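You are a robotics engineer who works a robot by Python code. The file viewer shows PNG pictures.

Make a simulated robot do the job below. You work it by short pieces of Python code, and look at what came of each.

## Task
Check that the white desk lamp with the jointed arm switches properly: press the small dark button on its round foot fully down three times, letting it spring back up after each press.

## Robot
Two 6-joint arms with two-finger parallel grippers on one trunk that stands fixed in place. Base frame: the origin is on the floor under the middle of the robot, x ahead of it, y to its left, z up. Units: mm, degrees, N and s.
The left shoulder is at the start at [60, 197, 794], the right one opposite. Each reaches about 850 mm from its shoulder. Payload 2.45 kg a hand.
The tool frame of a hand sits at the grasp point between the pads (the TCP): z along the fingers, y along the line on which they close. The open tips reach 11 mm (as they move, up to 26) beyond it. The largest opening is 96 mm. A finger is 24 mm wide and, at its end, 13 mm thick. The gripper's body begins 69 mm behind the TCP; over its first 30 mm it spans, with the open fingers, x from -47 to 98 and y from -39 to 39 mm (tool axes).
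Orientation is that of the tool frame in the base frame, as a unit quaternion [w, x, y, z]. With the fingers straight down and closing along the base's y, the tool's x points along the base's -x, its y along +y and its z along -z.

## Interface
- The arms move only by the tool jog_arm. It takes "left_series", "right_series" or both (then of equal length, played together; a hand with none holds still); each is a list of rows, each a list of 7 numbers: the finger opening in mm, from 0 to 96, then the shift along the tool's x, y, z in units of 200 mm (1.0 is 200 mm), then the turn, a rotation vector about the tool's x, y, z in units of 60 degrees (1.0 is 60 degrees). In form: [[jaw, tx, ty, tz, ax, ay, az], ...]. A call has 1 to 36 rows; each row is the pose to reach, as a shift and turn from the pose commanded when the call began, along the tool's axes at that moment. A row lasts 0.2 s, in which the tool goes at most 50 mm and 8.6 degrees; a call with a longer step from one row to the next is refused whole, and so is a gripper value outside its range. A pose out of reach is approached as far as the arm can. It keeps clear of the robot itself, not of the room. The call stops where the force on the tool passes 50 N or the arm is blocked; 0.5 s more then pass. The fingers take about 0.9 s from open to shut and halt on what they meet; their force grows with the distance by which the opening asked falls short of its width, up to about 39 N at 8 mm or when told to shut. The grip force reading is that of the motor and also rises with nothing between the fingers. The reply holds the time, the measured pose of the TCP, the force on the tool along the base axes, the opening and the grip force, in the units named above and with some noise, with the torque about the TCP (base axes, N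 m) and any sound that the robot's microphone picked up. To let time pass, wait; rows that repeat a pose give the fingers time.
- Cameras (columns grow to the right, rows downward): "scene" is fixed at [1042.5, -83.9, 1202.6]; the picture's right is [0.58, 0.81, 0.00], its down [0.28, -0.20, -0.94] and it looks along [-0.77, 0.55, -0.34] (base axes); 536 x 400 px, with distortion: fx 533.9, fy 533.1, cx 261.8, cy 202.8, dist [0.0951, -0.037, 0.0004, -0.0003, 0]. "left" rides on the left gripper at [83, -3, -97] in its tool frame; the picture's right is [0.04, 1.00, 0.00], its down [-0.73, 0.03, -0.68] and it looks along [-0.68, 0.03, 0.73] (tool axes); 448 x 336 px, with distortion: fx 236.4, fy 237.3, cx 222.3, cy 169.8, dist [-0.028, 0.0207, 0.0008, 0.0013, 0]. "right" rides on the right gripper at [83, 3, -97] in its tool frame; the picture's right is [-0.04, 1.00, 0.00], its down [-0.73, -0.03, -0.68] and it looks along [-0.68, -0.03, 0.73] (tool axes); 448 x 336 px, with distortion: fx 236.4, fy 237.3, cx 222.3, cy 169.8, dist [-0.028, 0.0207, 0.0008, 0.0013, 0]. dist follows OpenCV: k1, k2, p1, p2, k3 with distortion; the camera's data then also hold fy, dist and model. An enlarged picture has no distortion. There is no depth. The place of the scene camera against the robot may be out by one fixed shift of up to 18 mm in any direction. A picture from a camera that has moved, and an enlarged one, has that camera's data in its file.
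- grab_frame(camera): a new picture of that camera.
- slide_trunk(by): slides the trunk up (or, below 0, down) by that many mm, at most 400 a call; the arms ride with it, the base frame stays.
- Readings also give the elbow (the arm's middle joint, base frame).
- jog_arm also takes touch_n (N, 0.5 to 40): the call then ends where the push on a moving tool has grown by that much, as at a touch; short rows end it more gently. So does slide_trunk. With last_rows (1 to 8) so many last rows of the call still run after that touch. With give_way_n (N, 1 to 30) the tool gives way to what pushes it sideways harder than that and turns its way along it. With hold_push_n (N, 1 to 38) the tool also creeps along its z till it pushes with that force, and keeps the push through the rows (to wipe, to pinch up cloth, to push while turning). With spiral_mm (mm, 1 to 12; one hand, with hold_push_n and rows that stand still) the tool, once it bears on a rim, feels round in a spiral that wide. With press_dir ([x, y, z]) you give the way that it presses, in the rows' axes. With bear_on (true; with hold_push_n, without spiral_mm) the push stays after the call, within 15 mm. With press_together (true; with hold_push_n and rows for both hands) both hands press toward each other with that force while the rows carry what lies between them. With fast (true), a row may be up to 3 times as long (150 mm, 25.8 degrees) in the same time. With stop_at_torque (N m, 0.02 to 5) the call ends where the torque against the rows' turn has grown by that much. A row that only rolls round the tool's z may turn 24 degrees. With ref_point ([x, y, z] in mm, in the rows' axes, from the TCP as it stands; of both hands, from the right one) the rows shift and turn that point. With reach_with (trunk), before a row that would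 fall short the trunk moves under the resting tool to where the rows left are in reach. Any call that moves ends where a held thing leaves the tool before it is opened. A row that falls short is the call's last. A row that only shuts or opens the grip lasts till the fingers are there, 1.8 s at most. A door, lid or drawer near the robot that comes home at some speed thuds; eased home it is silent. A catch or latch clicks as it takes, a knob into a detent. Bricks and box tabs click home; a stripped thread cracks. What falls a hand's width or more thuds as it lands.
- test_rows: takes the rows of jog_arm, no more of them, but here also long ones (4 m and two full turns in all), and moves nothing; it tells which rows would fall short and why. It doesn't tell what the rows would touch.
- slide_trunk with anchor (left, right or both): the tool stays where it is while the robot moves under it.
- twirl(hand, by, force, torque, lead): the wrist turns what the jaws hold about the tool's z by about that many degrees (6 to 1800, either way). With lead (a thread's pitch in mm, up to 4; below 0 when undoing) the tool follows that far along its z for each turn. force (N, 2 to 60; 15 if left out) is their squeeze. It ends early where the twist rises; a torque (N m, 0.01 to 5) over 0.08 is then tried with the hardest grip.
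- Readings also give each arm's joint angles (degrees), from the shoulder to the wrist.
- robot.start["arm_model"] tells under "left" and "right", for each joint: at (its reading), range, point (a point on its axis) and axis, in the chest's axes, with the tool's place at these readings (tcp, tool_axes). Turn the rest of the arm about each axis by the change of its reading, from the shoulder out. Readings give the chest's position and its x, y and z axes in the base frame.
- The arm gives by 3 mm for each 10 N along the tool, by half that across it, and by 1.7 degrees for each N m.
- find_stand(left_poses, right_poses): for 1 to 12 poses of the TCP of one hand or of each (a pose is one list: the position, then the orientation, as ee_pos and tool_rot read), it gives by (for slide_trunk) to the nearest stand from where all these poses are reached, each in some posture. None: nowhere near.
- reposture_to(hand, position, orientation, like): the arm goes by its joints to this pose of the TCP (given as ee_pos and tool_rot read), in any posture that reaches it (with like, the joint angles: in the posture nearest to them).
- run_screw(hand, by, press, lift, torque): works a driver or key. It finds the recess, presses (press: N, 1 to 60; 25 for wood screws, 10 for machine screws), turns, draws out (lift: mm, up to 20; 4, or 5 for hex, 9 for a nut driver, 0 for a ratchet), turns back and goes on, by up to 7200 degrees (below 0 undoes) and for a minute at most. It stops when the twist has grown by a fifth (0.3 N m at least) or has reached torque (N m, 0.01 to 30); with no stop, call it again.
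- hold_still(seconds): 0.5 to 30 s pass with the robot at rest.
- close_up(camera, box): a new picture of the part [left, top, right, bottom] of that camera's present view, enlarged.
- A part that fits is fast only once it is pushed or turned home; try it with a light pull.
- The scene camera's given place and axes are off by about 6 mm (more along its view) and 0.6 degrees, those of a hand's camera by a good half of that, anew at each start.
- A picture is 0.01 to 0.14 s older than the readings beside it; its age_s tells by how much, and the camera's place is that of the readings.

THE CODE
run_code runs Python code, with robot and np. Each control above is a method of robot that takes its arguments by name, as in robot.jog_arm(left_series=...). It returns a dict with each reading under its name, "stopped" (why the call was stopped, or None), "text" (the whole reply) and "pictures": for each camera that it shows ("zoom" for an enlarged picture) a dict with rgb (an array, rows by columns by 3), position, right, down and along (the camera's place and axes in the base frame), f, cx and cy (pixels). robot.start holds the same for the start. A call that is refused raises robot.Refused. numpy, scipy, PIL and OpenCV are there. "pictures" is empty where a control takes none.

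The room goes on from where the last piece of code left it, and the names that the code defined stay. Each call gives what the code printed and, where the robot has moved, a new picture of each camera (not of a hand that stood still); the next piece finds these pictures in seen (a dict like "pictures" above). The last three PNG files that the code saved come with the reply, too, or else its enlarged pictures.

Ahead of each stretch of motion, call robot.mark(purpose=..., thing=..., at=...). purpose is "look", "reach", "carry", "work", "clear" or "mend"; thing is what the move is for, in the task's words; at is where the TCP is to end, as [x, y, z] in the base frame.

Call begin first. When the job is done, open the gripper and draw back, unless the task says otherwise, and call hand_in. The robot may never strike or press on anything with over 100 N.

Request:
begin()

```text
The code runs in /workdir/runs/start0.
clock: 0.0
left_ee_pos: [329.4, 461.8, 1026.0]
left_tool_rot: [0.0, 0.0, 1.0, 0.0]
left_ft_force: [0.2, 0.0, 0.8]
left_moment: [0.03, -0.05, -0.02]
left_gripper_width: 95.9
left_grasp_force: 0.1
left_joint angles: [18.9, 5.3, 0.0, 51.0, -21.1, 115.3, -29.4]
left_elbow: [122.7, 330.3, 1098.6]
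right_ee_pos: [479.5, 34.3, 946.4]
right_tool_rot: [0.0, 0.001, 1.0, 0.0]
right_ft_force: [0.1, -0.3, -0.2]
right_moment: [-0.03, 0.02, 0.01]
right_gripper_width: 96.2
right_grasp_force: 0.1
right_joint angles: [-39.4, 45.2, 0.0, 39.4, -16.2, 107.8, 36.1]
right_elbow: [261.2, -109.8, 1051.2]
trunk travel left (down, up): [-269.0, 321.0]
chest position: [0.5, 0.4, 792.8]
chest axes: [[1.0, 0.0, -0.0005], [0.0, 1.0, 0.0], [0.0005, 0.0, 1.0]]
at 0 s; pictures: scene, right, left
```

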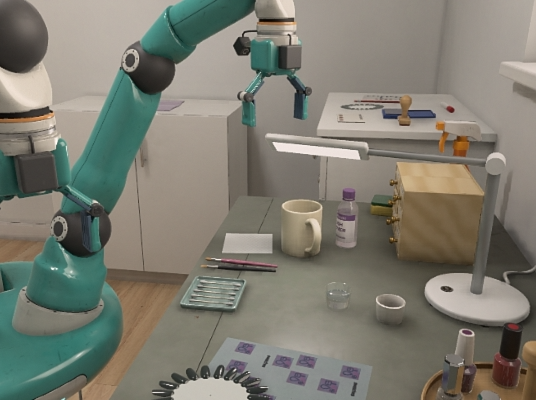

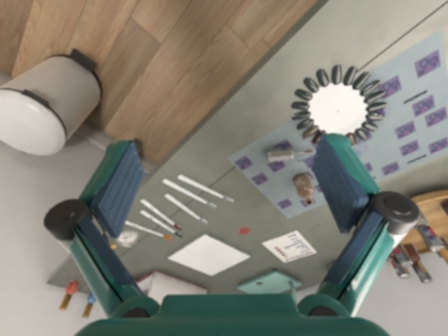

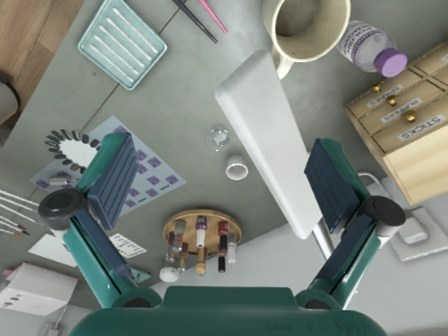

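```python
from PIL import Image
import cv2
for k,v in robot.start['pictures'].items():
    print(k,{a:b for a,b in v.items() if a!='rgb'})
print(robot.start['arm_model'])
z1=robot.close_up(camera='scene',box=[410,250,536,345])
z2=robot.close_up(camera='scene',box=[250,100,536,345])
z3=robot.close_up(camera='left',box=[300,170,448,300])
for z in (z1,z2,z3):
    print({a:(b if a!='rgb' else b.shape) for a,b in z['pictures']['zoom'].items()})
```

```text
scene {'position': array([1042.5,  -83.9, 1202.6]), 'right': array([0.5812, 0.8138, 0.    ]), 'down': array([ 0.2768, -0.1977, -0.9404]), 'along': array([-0.7652,  0.5465, -0.3402]), 'f': 533.9, 'cx': 261.8, 'cy': 202.8, 'fy': 533.1, 'dist': array([ 0.0951, -0.037 ,  0.0004, -0.0003,  0.    ]), 'model': 'radial', 'age_s': 0.055}
right {'position': array([ 398.1,   35.9, 1041.5]), 'right': array([ 4.010e-02,  9.992e-01, -7.000e-04]), 'down': array([ 0.7345, -0.0291,  0.6779]), 'along': array([ 0.6774, -0.0277, -0.7351]), 'f': 236.4, 'cx': 222.3, 'cy': 169.8, 'fy': 237.3, 'dist': array([-0.028 ,  0.0207,  0.0008,  0.0013,  0.    ]), 'model': 'radial', 'age_s': 0.043}
left {'position': array([ 246. ,  457.6, 1123.7]), 'right': array([-4.120e-02,  9.992e-01,  4.000e-04]), 'down': array([0.7322, 0.03  , 0.6804]), 'along': array([ 0.6798,  0.0283, -0.7328]), 'f': 236.4, 'cx': 222.3, 'cy': 169.8, 'fy': 237.3, 'dist': array([-0.028 ,  0.0207,  0.0008,  0.0013,  0.    ]), 'model': 'radial', 'age_s': 0.04}
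{'left': {'at': [18.89, 5.25, 0.0, 51.0, -21.06, 115.27, -29.41], 'range': [[-129.0, 129.0], [-84.0, 118.0], [0.0, 0.0], [2.0, 147.0], [-164.0, 164.0], [-115.0, 115.0], [-172.0, 172.0]], 'point': [[59.7, 142.9, -147.0], [59.6, 197.2, 1.5], [68.3, 234.2, 94.5], [121.9, 330.4, 304.4], [175.0, 375.0, 373.5], [327.6, 461.0, 456.9], [327.8, 461.1, 386.9]], 'axis': [[-0.0005, 0.3429, 0.9394], [-0.3236, 0.8888, -0.3246], [0.0, 0.0, 0.0], [-0.3236, 0.8888, -0.3246], [-0.7866, -0.4433, -0.4299], [-0.491, 0.8712, -0.0001], [-0.0029, -0.0015, 1.0]], 'slides': [False, False, False, False, False, False, False], 'tcp': [328.2, 461.3, 235.3], 'tool_axes': [[-1.0, 0.0, -0.0029], [0.0, 1.0, 0.0015], [0.0029, 0.0015, -1.0]]}, 'right': {'at': [-39.4, 45.15, 0.0, 39.42, -16.15, 107.78, 36.12], 'range': [[-129.0, 129.0], [-84.0, 118.0], [0.0, 0.0], [2.0, 147.0], [-164.0, 164.0], [-115.0, 115.0], [-172.0, 172.0]], 'point': [[59.7, -143.0, -147.0], [59.6, -197.2, 1.5], [114.6, -179.1, 83.6], [262.2, -113.1, 256.9], [329.8, -76.0, 317.3], [479.0, 32.8, 376.6], [479.0, 32.8, 306.6]], 'axis': [[0.0005, 0.3429, -0.9394], [-0.6349, 0.7258, 0.2647], [0.0, 0.0, 0.0], [-0.6349, 0.7258, 0.2647], [0.7691, 0.5612, 0.3059], [-0.5894, 0.8078, -0.0002], [0.0005, 0.0001, -1.0]], 'slides': [False, False, False, False, False, False, False], 'tcp': [479.1, 32.9, 155.0], 'tool_axes': [[-1.0, 0.0, -0.0005], [0.0, 1.0, 0.0001], [0.0005, 0.0001, -1.0]]}}
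{'position': array([1042.5,  -83.9, 1202.6]), 'right': array([0.5812, 0.8138, 0.    ]), 'down': array([ 0.2768, -0.1977, -0.9404]), 'along': array([-0.7652,  0.5465, -0.3402]), 'f': 2238.3, 'cx': -601.4, 'cy': -193.8, 'age_s': 0.055, 'rgb': (396, 536, 3)}
{'position': array([1042.5,  -83.9, 1202.6]), 'right': array([0.5812, 0.8138, 0.    ]), 'down': array([ 0.2768, -0.1977, -0.9404]), 'along': array([-0.7652,  0.5465, -0.3402]), 'f': 865.4, 'cx': 92.1, 'cy': 166.2, 'age_s': 0.055, 'rgb': (396, 536, 3)}
{'position': array([ 246. ,  457.6, 1123.7]), 'right': array([-4.120e-02,  9.992e-01,  4.000e-04]), 'down': array([0.7322, 0.03  , 0.6804]), 'along': array([ 0.6798,  0.0283, -0.7328]), 'f': 602.9, 'cx': -141.5, 'cy': -0.1, 'age_s': 0.04, 'rgb': (333, 448, 3)}
at 0 s; pictures: 002_zoom.png, 003_zoom.png, 004_zoom.png
```

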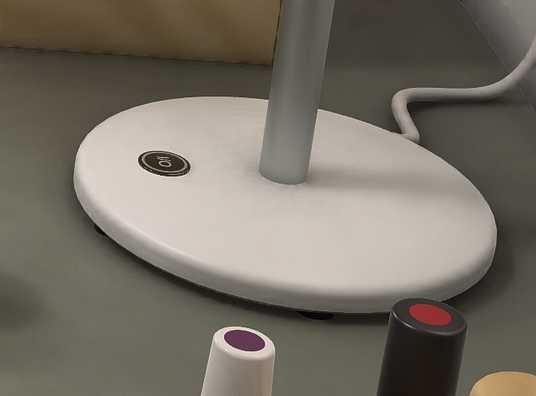

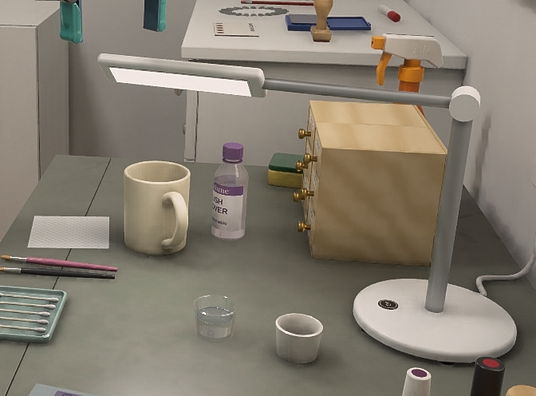

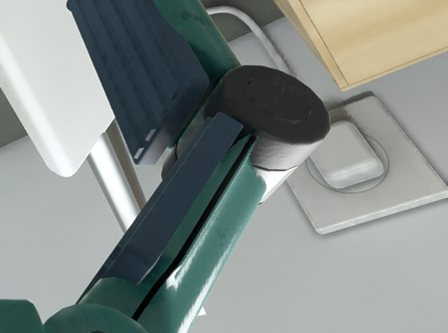

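```python
Z={}
def zoom(name,cam,box):
    r=robot.close_up(camera=cam,box=box); Z[name]=r['pictures']['zoom']; 
    im=Image.fromarray(Z[name]['rgb']); im=im.resize((im.width*2,im.height*2),Image.LANCZOS); im.save(name+'.png')
    return Z[name]
zoom('l1','left',[190,30,370,250])
zoom('s1','scene',[255,120,385,175])
zoom('s2','scene',[270,180,420,330])
for k,z in Z.items(): print(k,z['f'],z['cx'],z['cy'],z['rgb'].shape)
```

```text
l1 356.1 136.5 211.7 (333, 448, 3)
s1 2211.4 27.9 426.5 (396, 536, 3)
s2 1412.5 49.5 60.3 (396, 536, 3)
at 0 s; pictures: l1.png, s1.png, s2.png
```

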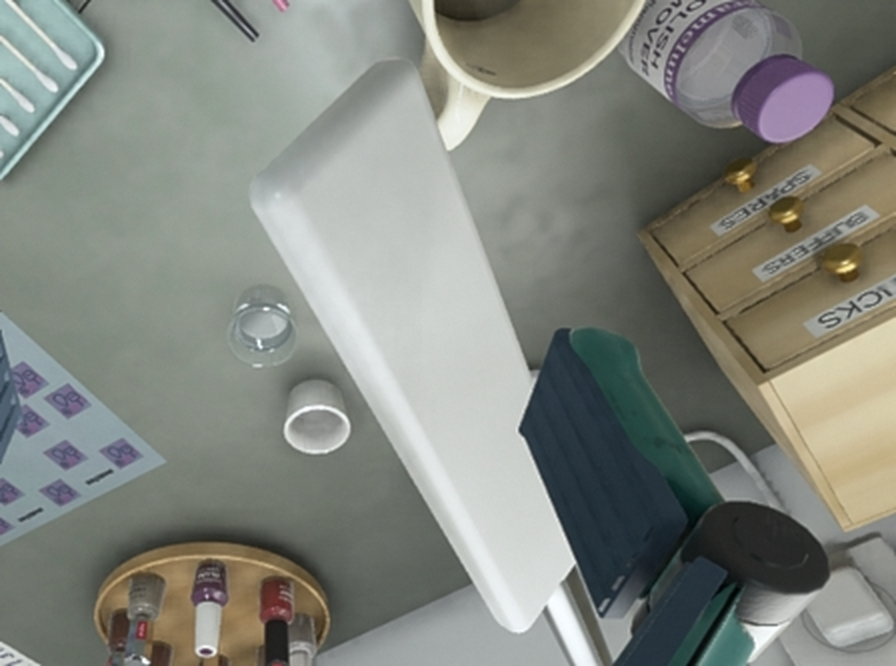

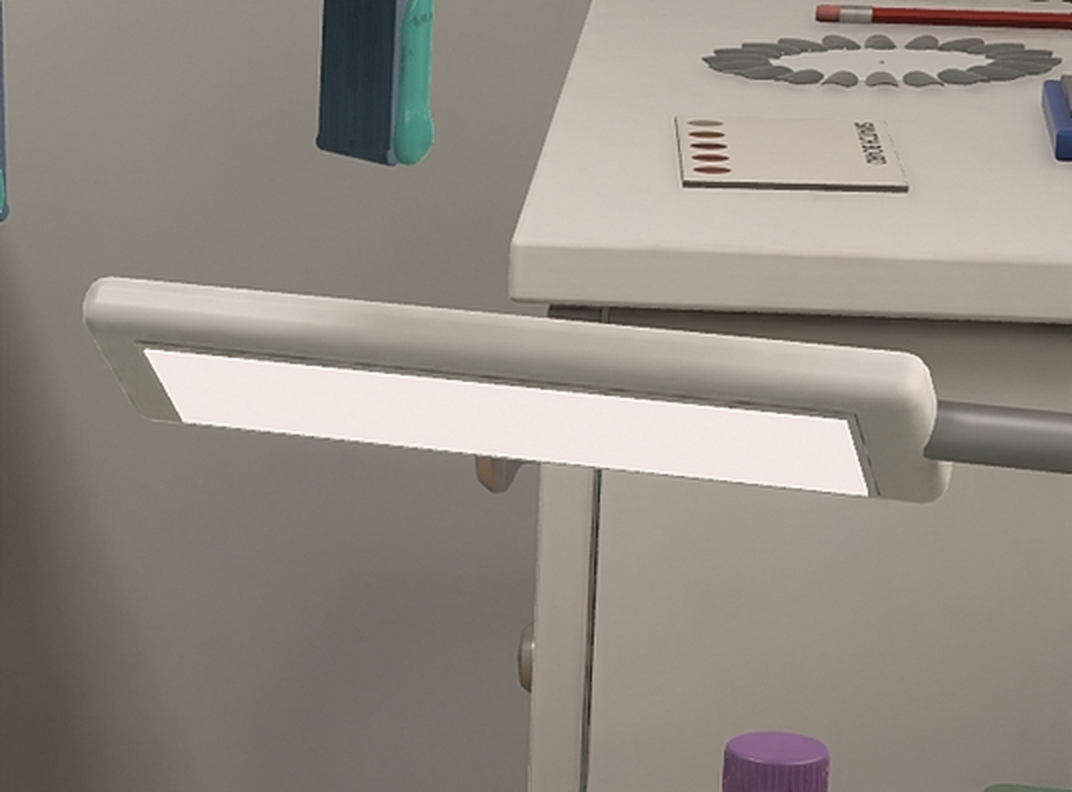

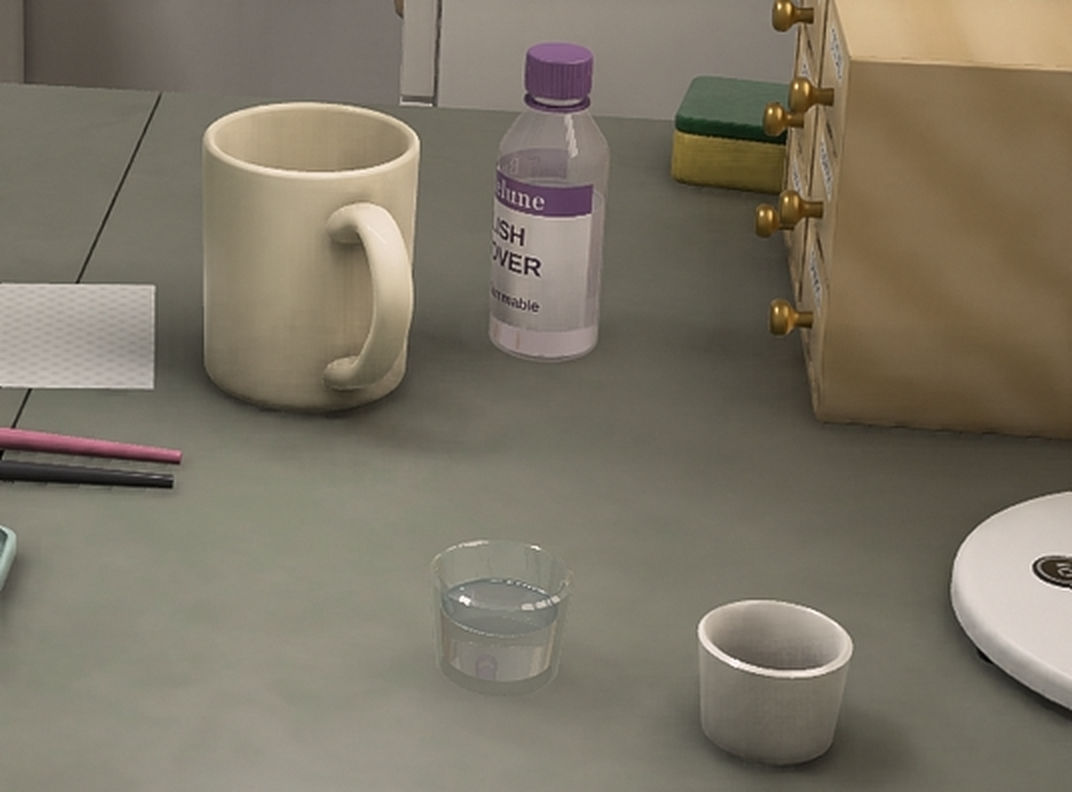

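```python
np.set_printoptions(precision=1,suppress=True)
Z['z1']=z1['pictures']['zoom'];Z['z2']=z2['pictures']['zoom'];Z['z3']=z3['pictures']['zoom']
def ray(c,u,v,s=1):
    u=(u+0.5)/s-0.5; v=(v+0.5)/s-0.5
    if 'dist' in c:
        K=np.array([[c['f'],0,c['cx']],[0,c.get('fy',c['f']),c['cy']],[0,0,1]])
        x,y=cv2.undistortPoints(np.array([[[u,v]]],float),K,np.array(c['dist'],float)).ravel()
    else:
        x=(u-c['cx'])/c['f'];y=(v-c['cy'])/c['f']
    d=x*np.array(c['right'])+y*np.array(c['down'])+np.array(c['along'])
    return np.array(c['position'],float),d/np.linalg.norm(d)
def tri(*rs):
    A=np.zeros((3,3));b=np.zeros(3)
    for p,d in rs:
        M=np.eye(3)-np.outer(d,d);A+=M;b+=M@p
    X=np.linalg.solve(A,b)
    return X,[round(float(np.linalg.norm(np.cross(X-p,d))),1) for p,d in rs]
def onz(r,z):
    p,d=r;return p+d*(z-p[2])/d[2]
def proj(c,X):
    d=np.array(X,float)-c['position'];x=d@c['right'];y=d@c['down'];z=d@c['along']
    if 'dist' in c:
        K=np.array([[c['f'],0,c['cx']],[0,c.get('fy',c['f']),c['cy']],[0,0,1]])
        return cv2.projectPoints(np.array([[x,y,z]]),np.zeros(3),np.zeros(3),K,np.array(c['dist'],float))[0].ravel()
    return np.array([c['cx']+c['f']*x/z,c['cy']+c['f']*y/z])
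S=robot.start['pictures']['scene'];L=robot.start['pictures']['left'];Rr=robot.start['pictures']['right']
print('cup rim',tri(ray(Z['s2'],775,637,2),ray(Z['l1'],317,430,2)))
print('glass rim',tri(ray(Z['s2'],501,572,2),ray(Z['l1'],262,338,2)))
print('cap',tri(ray(Z['s2'],560,53,2),ray(Z['l1'],795,106,2)))
print('box bottom corner',tri(ray(Z['s2'],817,420,2),ray(Z['l1'],639,233,2)))
print('box top corner',tri(ray(Z['s2'],850,62,2),ray(Z['l1'],760,385,2)))
print('black brush',tri(ray(Z['s2'],173,480,2),ray(Z['l1'],253,39,2)))
print('pink brush',tri(ray(Z['s2'],181,457,2),ray(Z['l1'],283,9,2)))
print('mat corner',tri(ray(S,372,366),ray(Z['l1'],165,461,2)))
print('head tip near',tri(ray(Z['s1'],97,290,2),ray(Z['l1'],258,190,2)))
print('head root near',tri(ray(Z['s1'],918,365,2),ray(Z['l1'],515,625,2)))
print('head tip far',tri(ray(Z['s1'],140,410,2),ray(Z['l1'],405,63,2)))
print('wheel',tri(ray(S,212,391),ray(Rr,338,110)),tri(ray(L,77,152),ray(Rr,338,110)))
for z in (740,750,760,770,780):
    print(z,'button',onz(ray(Z['z1'],164,162),z),'post',onz(ray(Z['z1'],284,174),z))
```

```text
cup rim (array([567.7, 499. , 780.5]), [1.1, 1.1])
glass rim (array([493.8, 460. , 781.2]), [1.5, 1.5])
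cap (array([325.4, 641.5, 866.8]), [1.1, 1.1])
box bottom corner (array([434.5, 674.6, 748.6]), [1.5, 1.5])
box top corner (array([433.4, 674.7, 886.6]), [1.1, 1.1])
black brush (array([341.4, 450.4, 751.4]), [1.8, 1.8])
pink brush (array([328.3, 464. , 751. ]), [1.9, 1.9])
mat corner (array([634. , 391.1, 749.2]), [1.0, 1.0])
head tip near (array([303.2, 456.1, 997.8]), [1.3, 1.3])
head root near (array([450.7, 545.9, 997.3]), [0.5, 0.5])
head tip far (array([287.6, 482.8, 965.8]), [4.3, 4.3])
wheel (array([559.3, 185. , 755.4]), [0.5, 0.5]) (array([552.5, 180.6, 759.4]), [3.9, 3.9])
740 button [548.9 665.6 740. ] post [584.5 697.7 740. ]
750 button [559.6 649.4 750. ] post [594.4 680.8 750. ]
760 button [570.3 633.2 760. ] post [604.3 663.9 760. ]
770 button [581. 617. 770.] post [614.2 647.1 770. ]
780 button [591.6 600.8 780. ] post [624.1 630.2 780. ]
at 0 s; pictures: none, as the robot has not moved
```

```python
zoom('b1','scene',[424,273,468,306])
zoom('f1','scene',[228,60,324,132])
zoom('f2','scene',[40,170,140,260])
```

```text
at 0 s; pictures: b1.png, f1.png, f2.png
```

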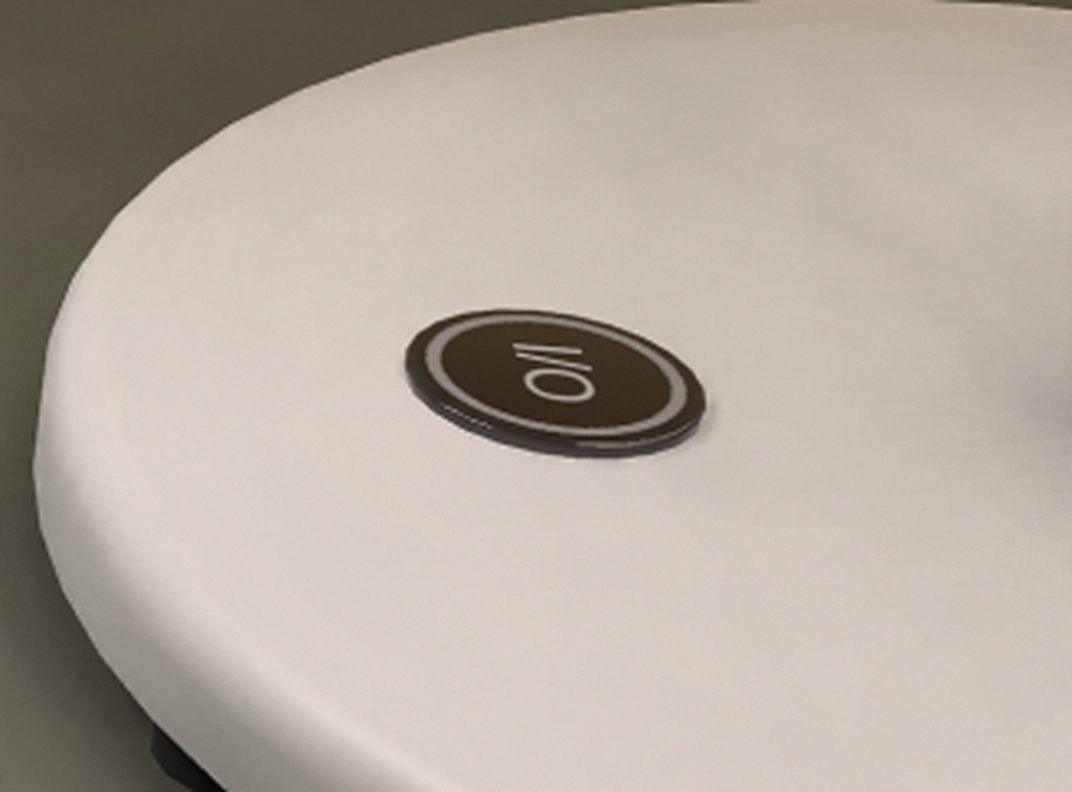

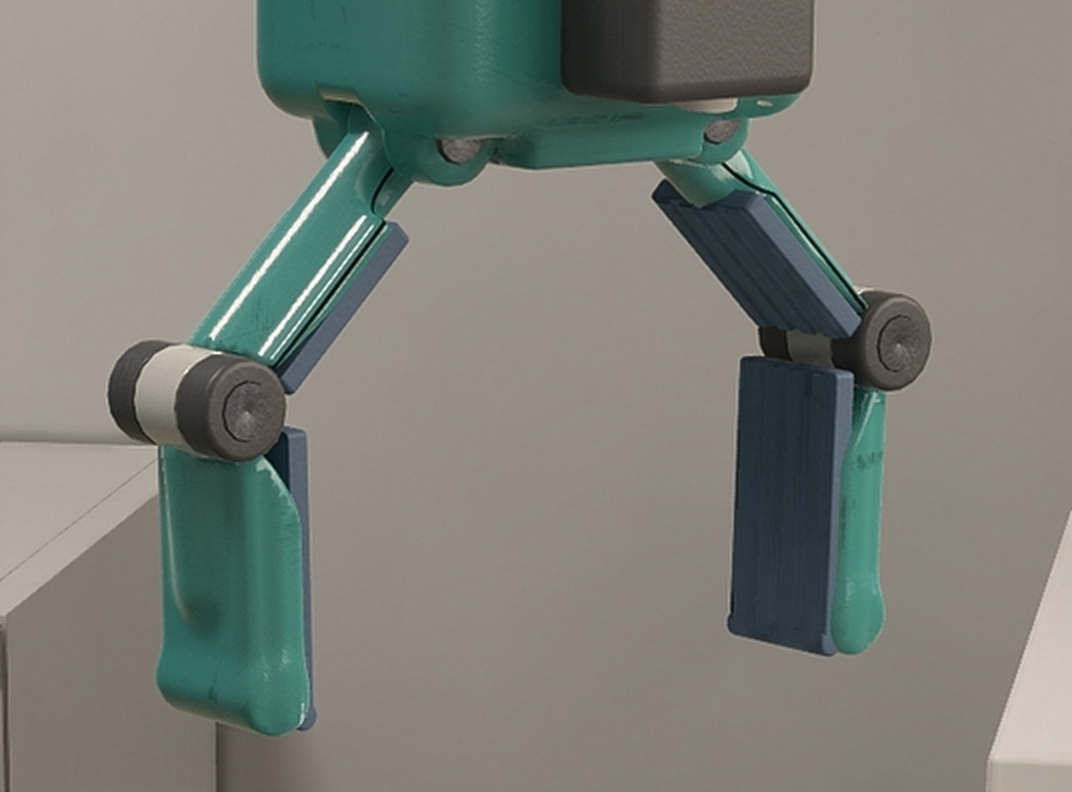

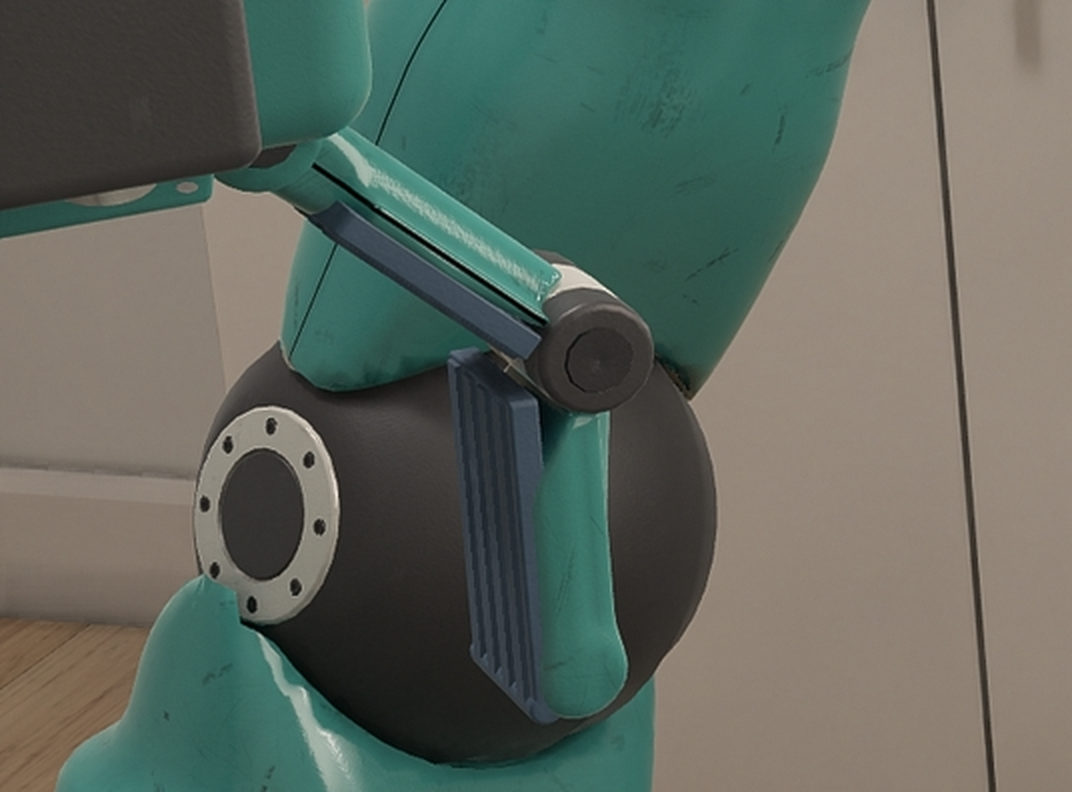

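```python
from scipy.spatial.transform import Rotation as Rot, Slerp
from scipy.optimize import least_squares
AM=robot.start['arm_model']['left']
print([k for k in robot.start.keys()])
def fk(q,chest):
    pts=np.array(AM['point'],float);ax=np.array(AM['axis'],float);tcp=np.array(AM['tcp'],float);R=np.array(AM['tool_axes'],float).T
    for i in range(7):
        if i==2: continue
        r=Rot.from_rotvec(ax[i]/np.linalg.norm(ax[i])*np.radians(q[i]-AM['at'][i])).as_matrix()
        o=pts[i].copy()
        pts[i+1:]=(pts[i+1:]-o)@r.T+o; ax[i+1:]=ax[i+1:]@r.T
        tcp=r@(tcp-o)+o;R=r@R
    return tcp+chest,R,pts+chest
idx=[0,1,3,4,5,6]
def ik(p,R,chest,q0):
    def f(x):
        q=np.zeros(7);q[idx]=x;t,r,_=fk(q,chest)
        return np.r_[t-p,200*Rot.from_matrix(r@R.T).as_rotvec()]
    s=least_squares(f,np.array(q0)[idx]);q=np.zeros(7);q[idx]=s.x
    return q,np.linalg.norm(s.fun)
chest0=np.array([0.5,0.4,792.8]);q0=np.array(AM['at'])
print(fk(q0,chest0))
# check scene camera with the known fingers
P0=np.array([329.4,461.8,1026.0])
for off,uv in (([12,48,-11],(828,655)),([-12,48,-11],(730,632)),([12,-48,-11],(314,728))):
    print(proj(Z['f1'],P0+off)*2,uv)
Pr=np.array([479.5,34.3,946.4])
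for off,uv in (([12,48,-11],(535,720)),([-12,48,-11],(472,660))):
    print(proj(Z['f2'],Pr+off)*2,uv)
print(Z['f1']['f'],Z['f2']['f'],Z['b1']['f'])
zoom('a1','scene',[90,0,330,180])
zoom('a2','scene',[0,0,200,260])
zoom('a3','scene',[400,130,536,340])
```

```text
['stopped', 'text', 'clock', 'left_ee_pos', 'left_tool_rot', 'left_ft_force', 'left_moment', 'left_gripper_width', 'left_grasp_force', 'left_joint angles', 'left_elbow', 'right_ee_pos', 'right_tool_rot', 'right_ft_force', 'right_moment', 'right_gripper_width', 'right_grasp_force', 'right_joint angles', 'right_elbow', 'trunk travel left (down, up)', 'chest position', 'chest axes', 'pictures', 'arm_model']
(array([ 328.7,  461.7, 1028.1]), array([[-1.,  0.,  0.],
       [ 0.,  1.,  0.],
       [-0.,  0., -1.]]), array([[  60.2,  143.3,  645.8],
       [  60.1,  197.6,  794.3],
       [  68.8,  234.6,  887.3],
       [ 122.4,  330.8, 1097.2],
       [ 175.5,  375.4, 1166.3],
       [ 328.1,  461.4, 1249.7],
       [ 328.3,  461.5, 1179.7]]))
[863.4 711. ] (828, 655)
[766.5 686.1] (730, 632)
[362.6 787.8] (314, 728)
[589.7 802.9] (535, 720)
[526.7 737.4] (472, 660)
2958.8 2356.3 6415.7
at 0 s; pictures: a1.png, a2.png, a3.png
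```

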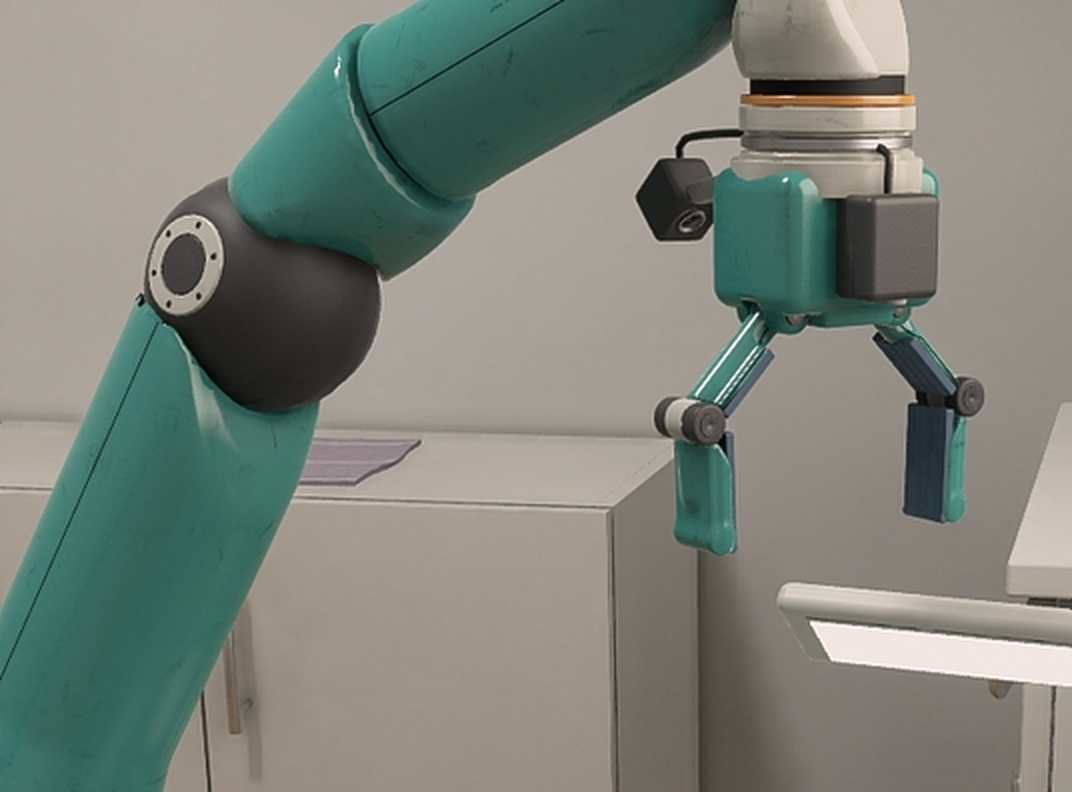

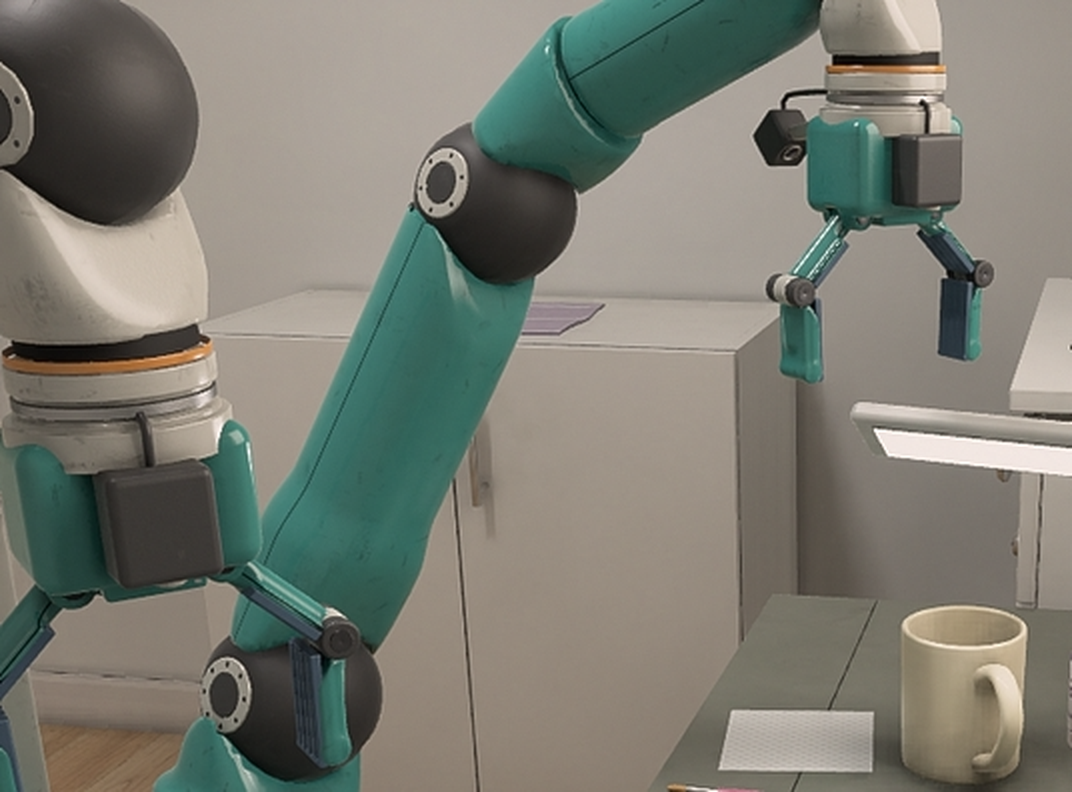

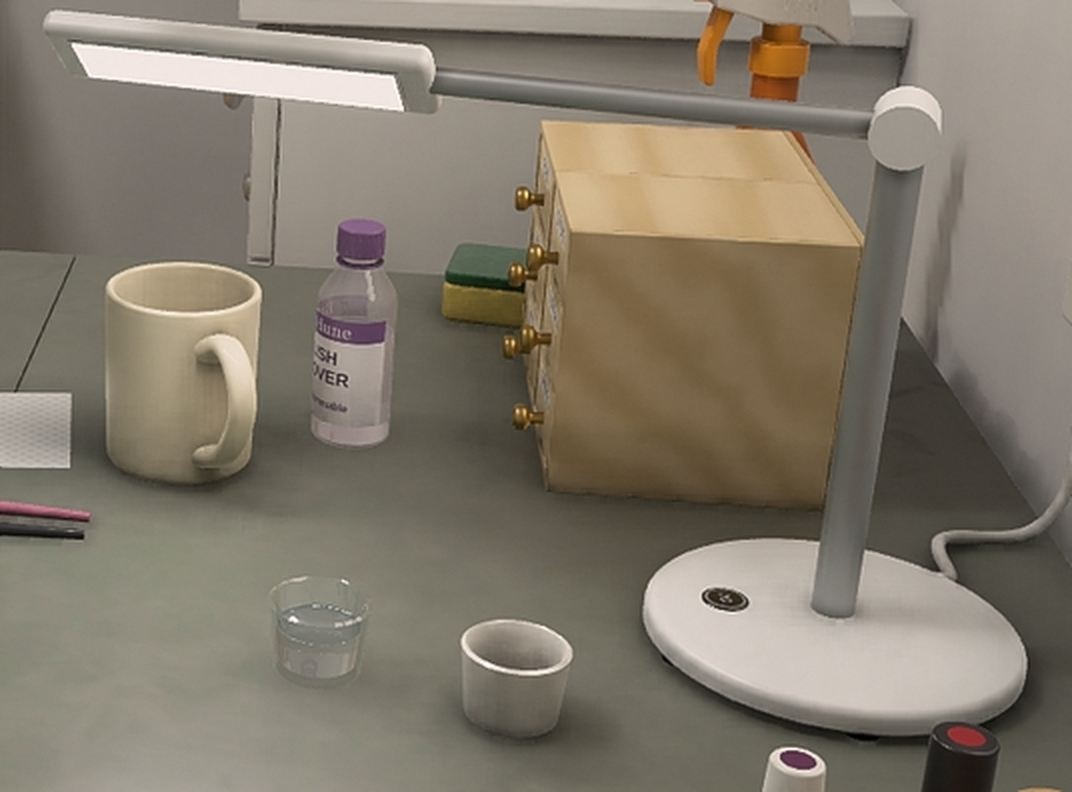

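```python
zoom('lf1','left',[30,120,170,240])
zoom('lf2','left',[280,120,420,240])
zoom('s3','scene',[400,300,536,400])
for k in ('lf1','lf2','s3'): z=Z[k];print(k,z['f'],z['cx'],z['cy'],z['rgb'].shape)
for k,s in (('lf1',-1),('lf2',1)):
    for x in (-12,12):
        print(k,x,proj(Z[k],P0+[x,48*s,-11])*2+0.5)
```

```text
lf1 650.6 564.2 138.5 (333, 448, 3)
lf2 653.8 -130.9 138.5 (333, 448, 3)
s3 2131.6 -538.0 -379.4 (396, 536, 3)
lf1 -12 [649.7  41.8]
lf1 12 [695.3 228.3]
lf2 -12 [234.6  74.7]
lf2 12 [170.3 254.7]
at 0 s; pictures: lf1.png, lf2.png, s3.png
```

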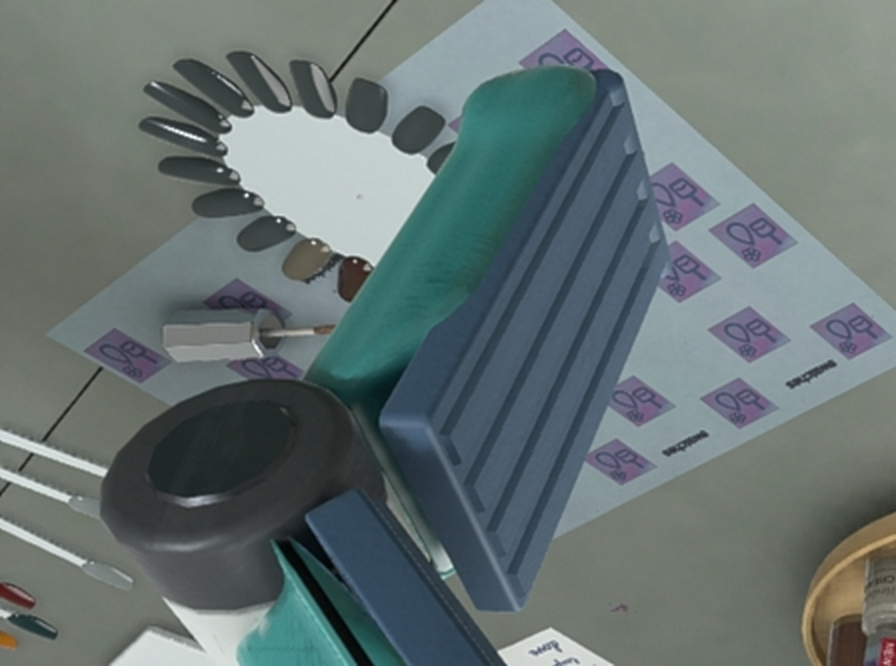

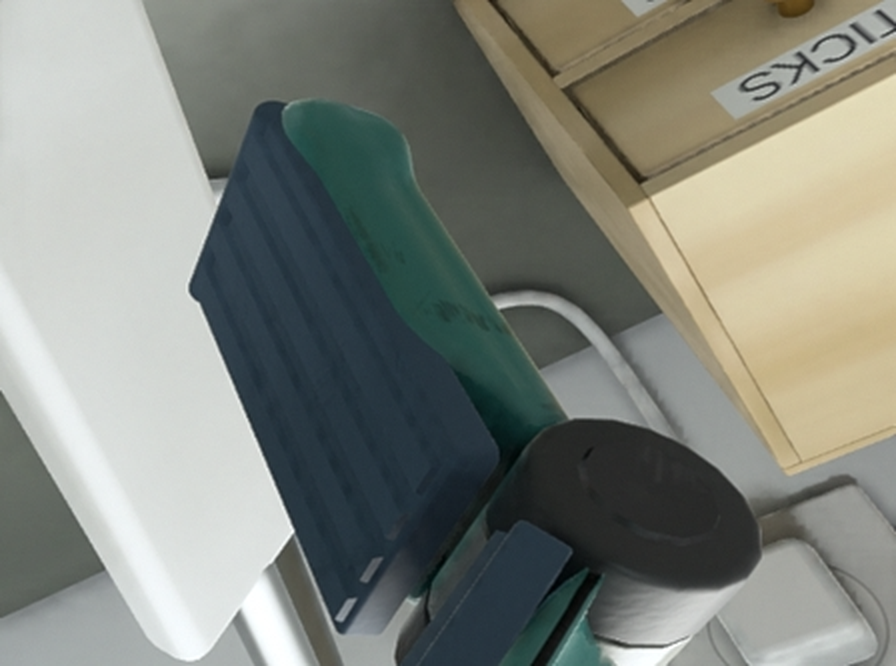

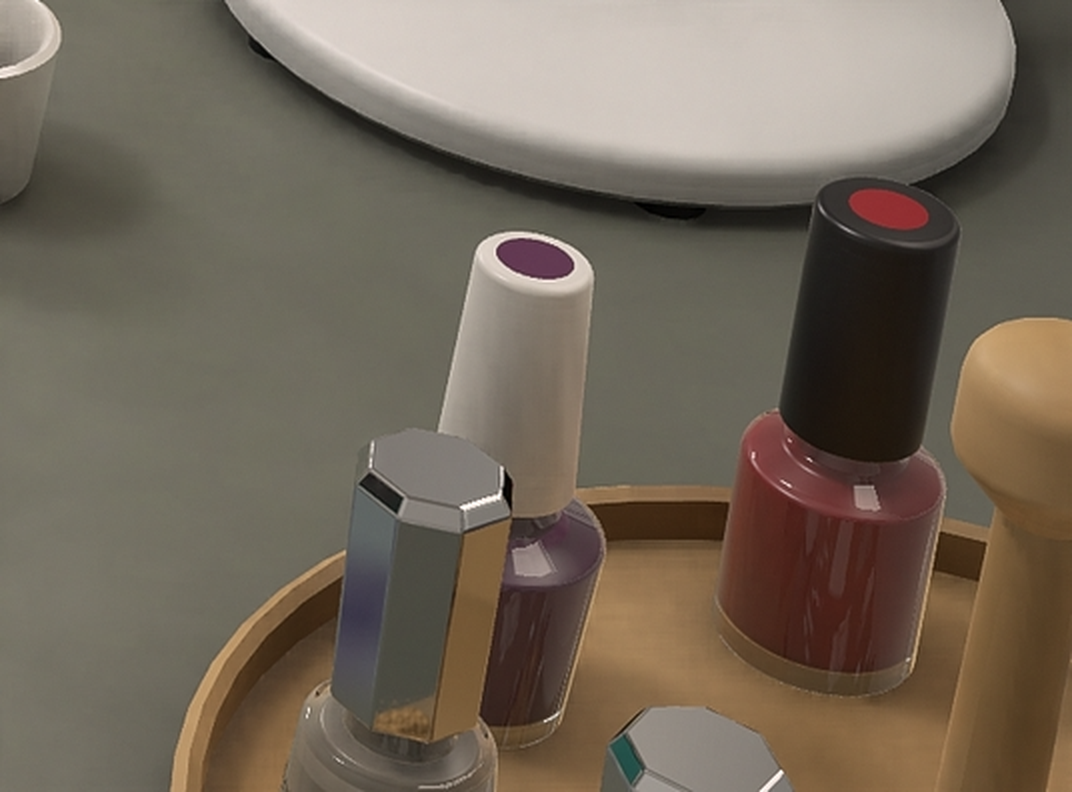

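```python
def corr(c,x):
    # x: shift in camera axes (mm), rotation in camera axes (deg)
    B=np.array([c['right'],c['down'],c['along']],float).T
    o=dict(c);o['position']=np.array(c['position'],float)+B@x[:3]
    B2=B@Rot.from_rotvec(np.radians(x[3:6])).as_matrix()
    o['right'],o['down'],o['along']=B2.T
    return o
def ares(c,X,uv,s):
    return (proj(c,X)-((np.array(uv,float)+0.5)/s-0.5))/c['f']*1000  # mrad
shared={'cup':[('s','s2',(775,637)),('l','l1',(317,430))],
'glass':[('s','s2',(501,572)),('l','l1',(262,338))],
'cap':[('s','s2',(560,53)),('l','l1',(795,106))],
'boxb':[('s','s2',(817,420)),('l','l1',(639,233))],
'boxt':[('s','s2',(850,62)),('l','l1',(760,385))],
'boxt2':[('s','a3',(863,247)),('l','lf2',(787,474))],
'black':[('s','s2',(173,480)),('l','l1',(253,39))],
'pink':[('s','s2',(181,457)),('l','l1',(283,9))],
'polish':[('s','s3',(535,258)),('l','l1',(207,652))]}
names=list(shared)
X0=np.array([tri(*[ray(Z[k],*uv,2) for _,k,uv in shared[n]])[0] for n in names])
def resid(x,v=False):
    xs,xl,tz,hw=x[:6],x[6:12],x[12],x[13];X=x[14:].reshape(-1,3);r=[]
    C={'s':xs,'l':xl}
    for n,Xi in zip(names,X):
        for cam,k,uv in shared[n]: r+=list(ares(corr(Z[k],C[cam]),Xi,uv,2)/(1 if cam=='s' else 2.5))
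    kn=[('s','f1',P0+[12,hw,-tz],(832,657),1),('s','f1',P0+[-12,hw,-tz],(728,634),1),('s','f1',P0+[12,-hw,-tz],(316,730),1),
        ('s','f2',Pr+[12,hw,-tz],(535,722),2),('s','f2',Pr+[-12,hw,-tz],(472,662),2),
        ('s','a1',[122.7,330.3,1098.6],(263,294),2.5),('s','a2',[60.1,197.6,794.3],(292,693),3),
        ('l','lf1',P0+[-12,-hw,-tz],(622,70),4),('l','lf1',P0+[12,-hw,-tz],(672,258),4),('l','lf2',P0+[-12,hw,-tz],(258,100),4),('l','lf2',P0+[12,hw,-tz],(188,292),4)]
    for cam,k,Xi,uv,sg in kn:
        e=ares(corr(Z[k],C[cam]),Xi,uv,2); r+=list(e/sg)
        if v: print(cam,k,e)
    r+=list(xs[:3]/8)+list(xs[3:]/0.4)+list(xl[:3]/2.2)+list(xl[3:]/0.25)+[(tz-11)/4,(hw-48)/1]
    return np.array(r)
sol=least_squares(resid,np.r_[np.zeros(12),11,48,X0.ravel()])
resid(sol.x,True)
np.set_printoptions(precision=2,suppress=True)
print(sol.x[:14],sol.cost)
for n,X in zip(names,sol.x[14:].reshape(-1,3)):print(n,X)
xs,xl=sol.x[:6],sol.x[6:12]
cs=lambda k:corr(Z[k],xs); cl=lambda k:corr(Z[k],xl)
print('head tip near',tri(ray(cs('s1'),97,290,2),ray(cl('l1'),258,190,2)))
print('head root near',tri(ray(cs('s1'),918,365,2),ray(cl('l1'),515,625,2)))
print('head tip far',tri(ray(cs('s1'),140,410,2),ray(cl('l1'),405,63,2)))
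for z in (755,760,765,770):
    post=onz(ray(cs('z1'),284,174),z)
    p,d=ray(cs('a3'),907,128,2); t=np.linalg.norm(post[:2]-p[:2])/np.linalg.norm(d[:2])
    print(z,'button',onz(ray(cs('b1'),556,376,2),z+1),'post',post,'joint',p+t*d)
```

```text
s f1 [-0.7 -0.1]
s f1 [ 0.6 -0.2]
s f1 [ 0.8 -0.3]
s f2 [0.3 1. ]
s f2 [0.6 0.3]
s a1 [ 0.3 -0. ]
s a2 [1.4 2.4]
l lf1 [-1.  -0.9]
l lf1 [-0.4  1.3]
l lf2 [-0.4  2.1]
l lf2 [-0.4 -4.3]
[ 6.66  6.55  0.15  0.15 -0.02 -0.16 -0.07 -0.67  2.33 -0.12  0.15  0.03
  6.36 48.28] 5.633166854115839
cup [572.8  501.7  777.06]
glass [498.53 462.63 777.44]
cap [328.45 645.65 862.34]
boxb [438.35 678.58 744.83]
boxt [437.45 678.83 882.93]
boxt2 [533.54 774.02 884.05]
black [345.05 453.22 747.5 ]
pink [331.82 466.81 747.08]
polish [745.38 428.8  843.35]
head tip near (array([306.96, 458.25, 993.48]), [0.9, 0.9])
head root near (array([456.37, 548.58, 993.68]), [1.1, 1.1])
head tip far (array([290.89, 485.49, 961.32]), [2.2, 2.2])
755 button [574.15 639.42 756.  ] post [606.92 672.11 755.  ] joint [606.48 671.85 975.34]
760 button [579.53 631.25 761.  ] post [611.92 663.59 760.  ] joint [611.48 663.34 977.85]
765 button [584.91 623.09 766.  ] post [616.91 655.07 765.  ] joint [616.48 654.82 980.35]
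770 button [590.29 614.93 771.  ] post [621.91 646.56 770.  ] joint [621.49 646.31 982.85]
at 0 s; pictures: none, as the robot has not moved
```

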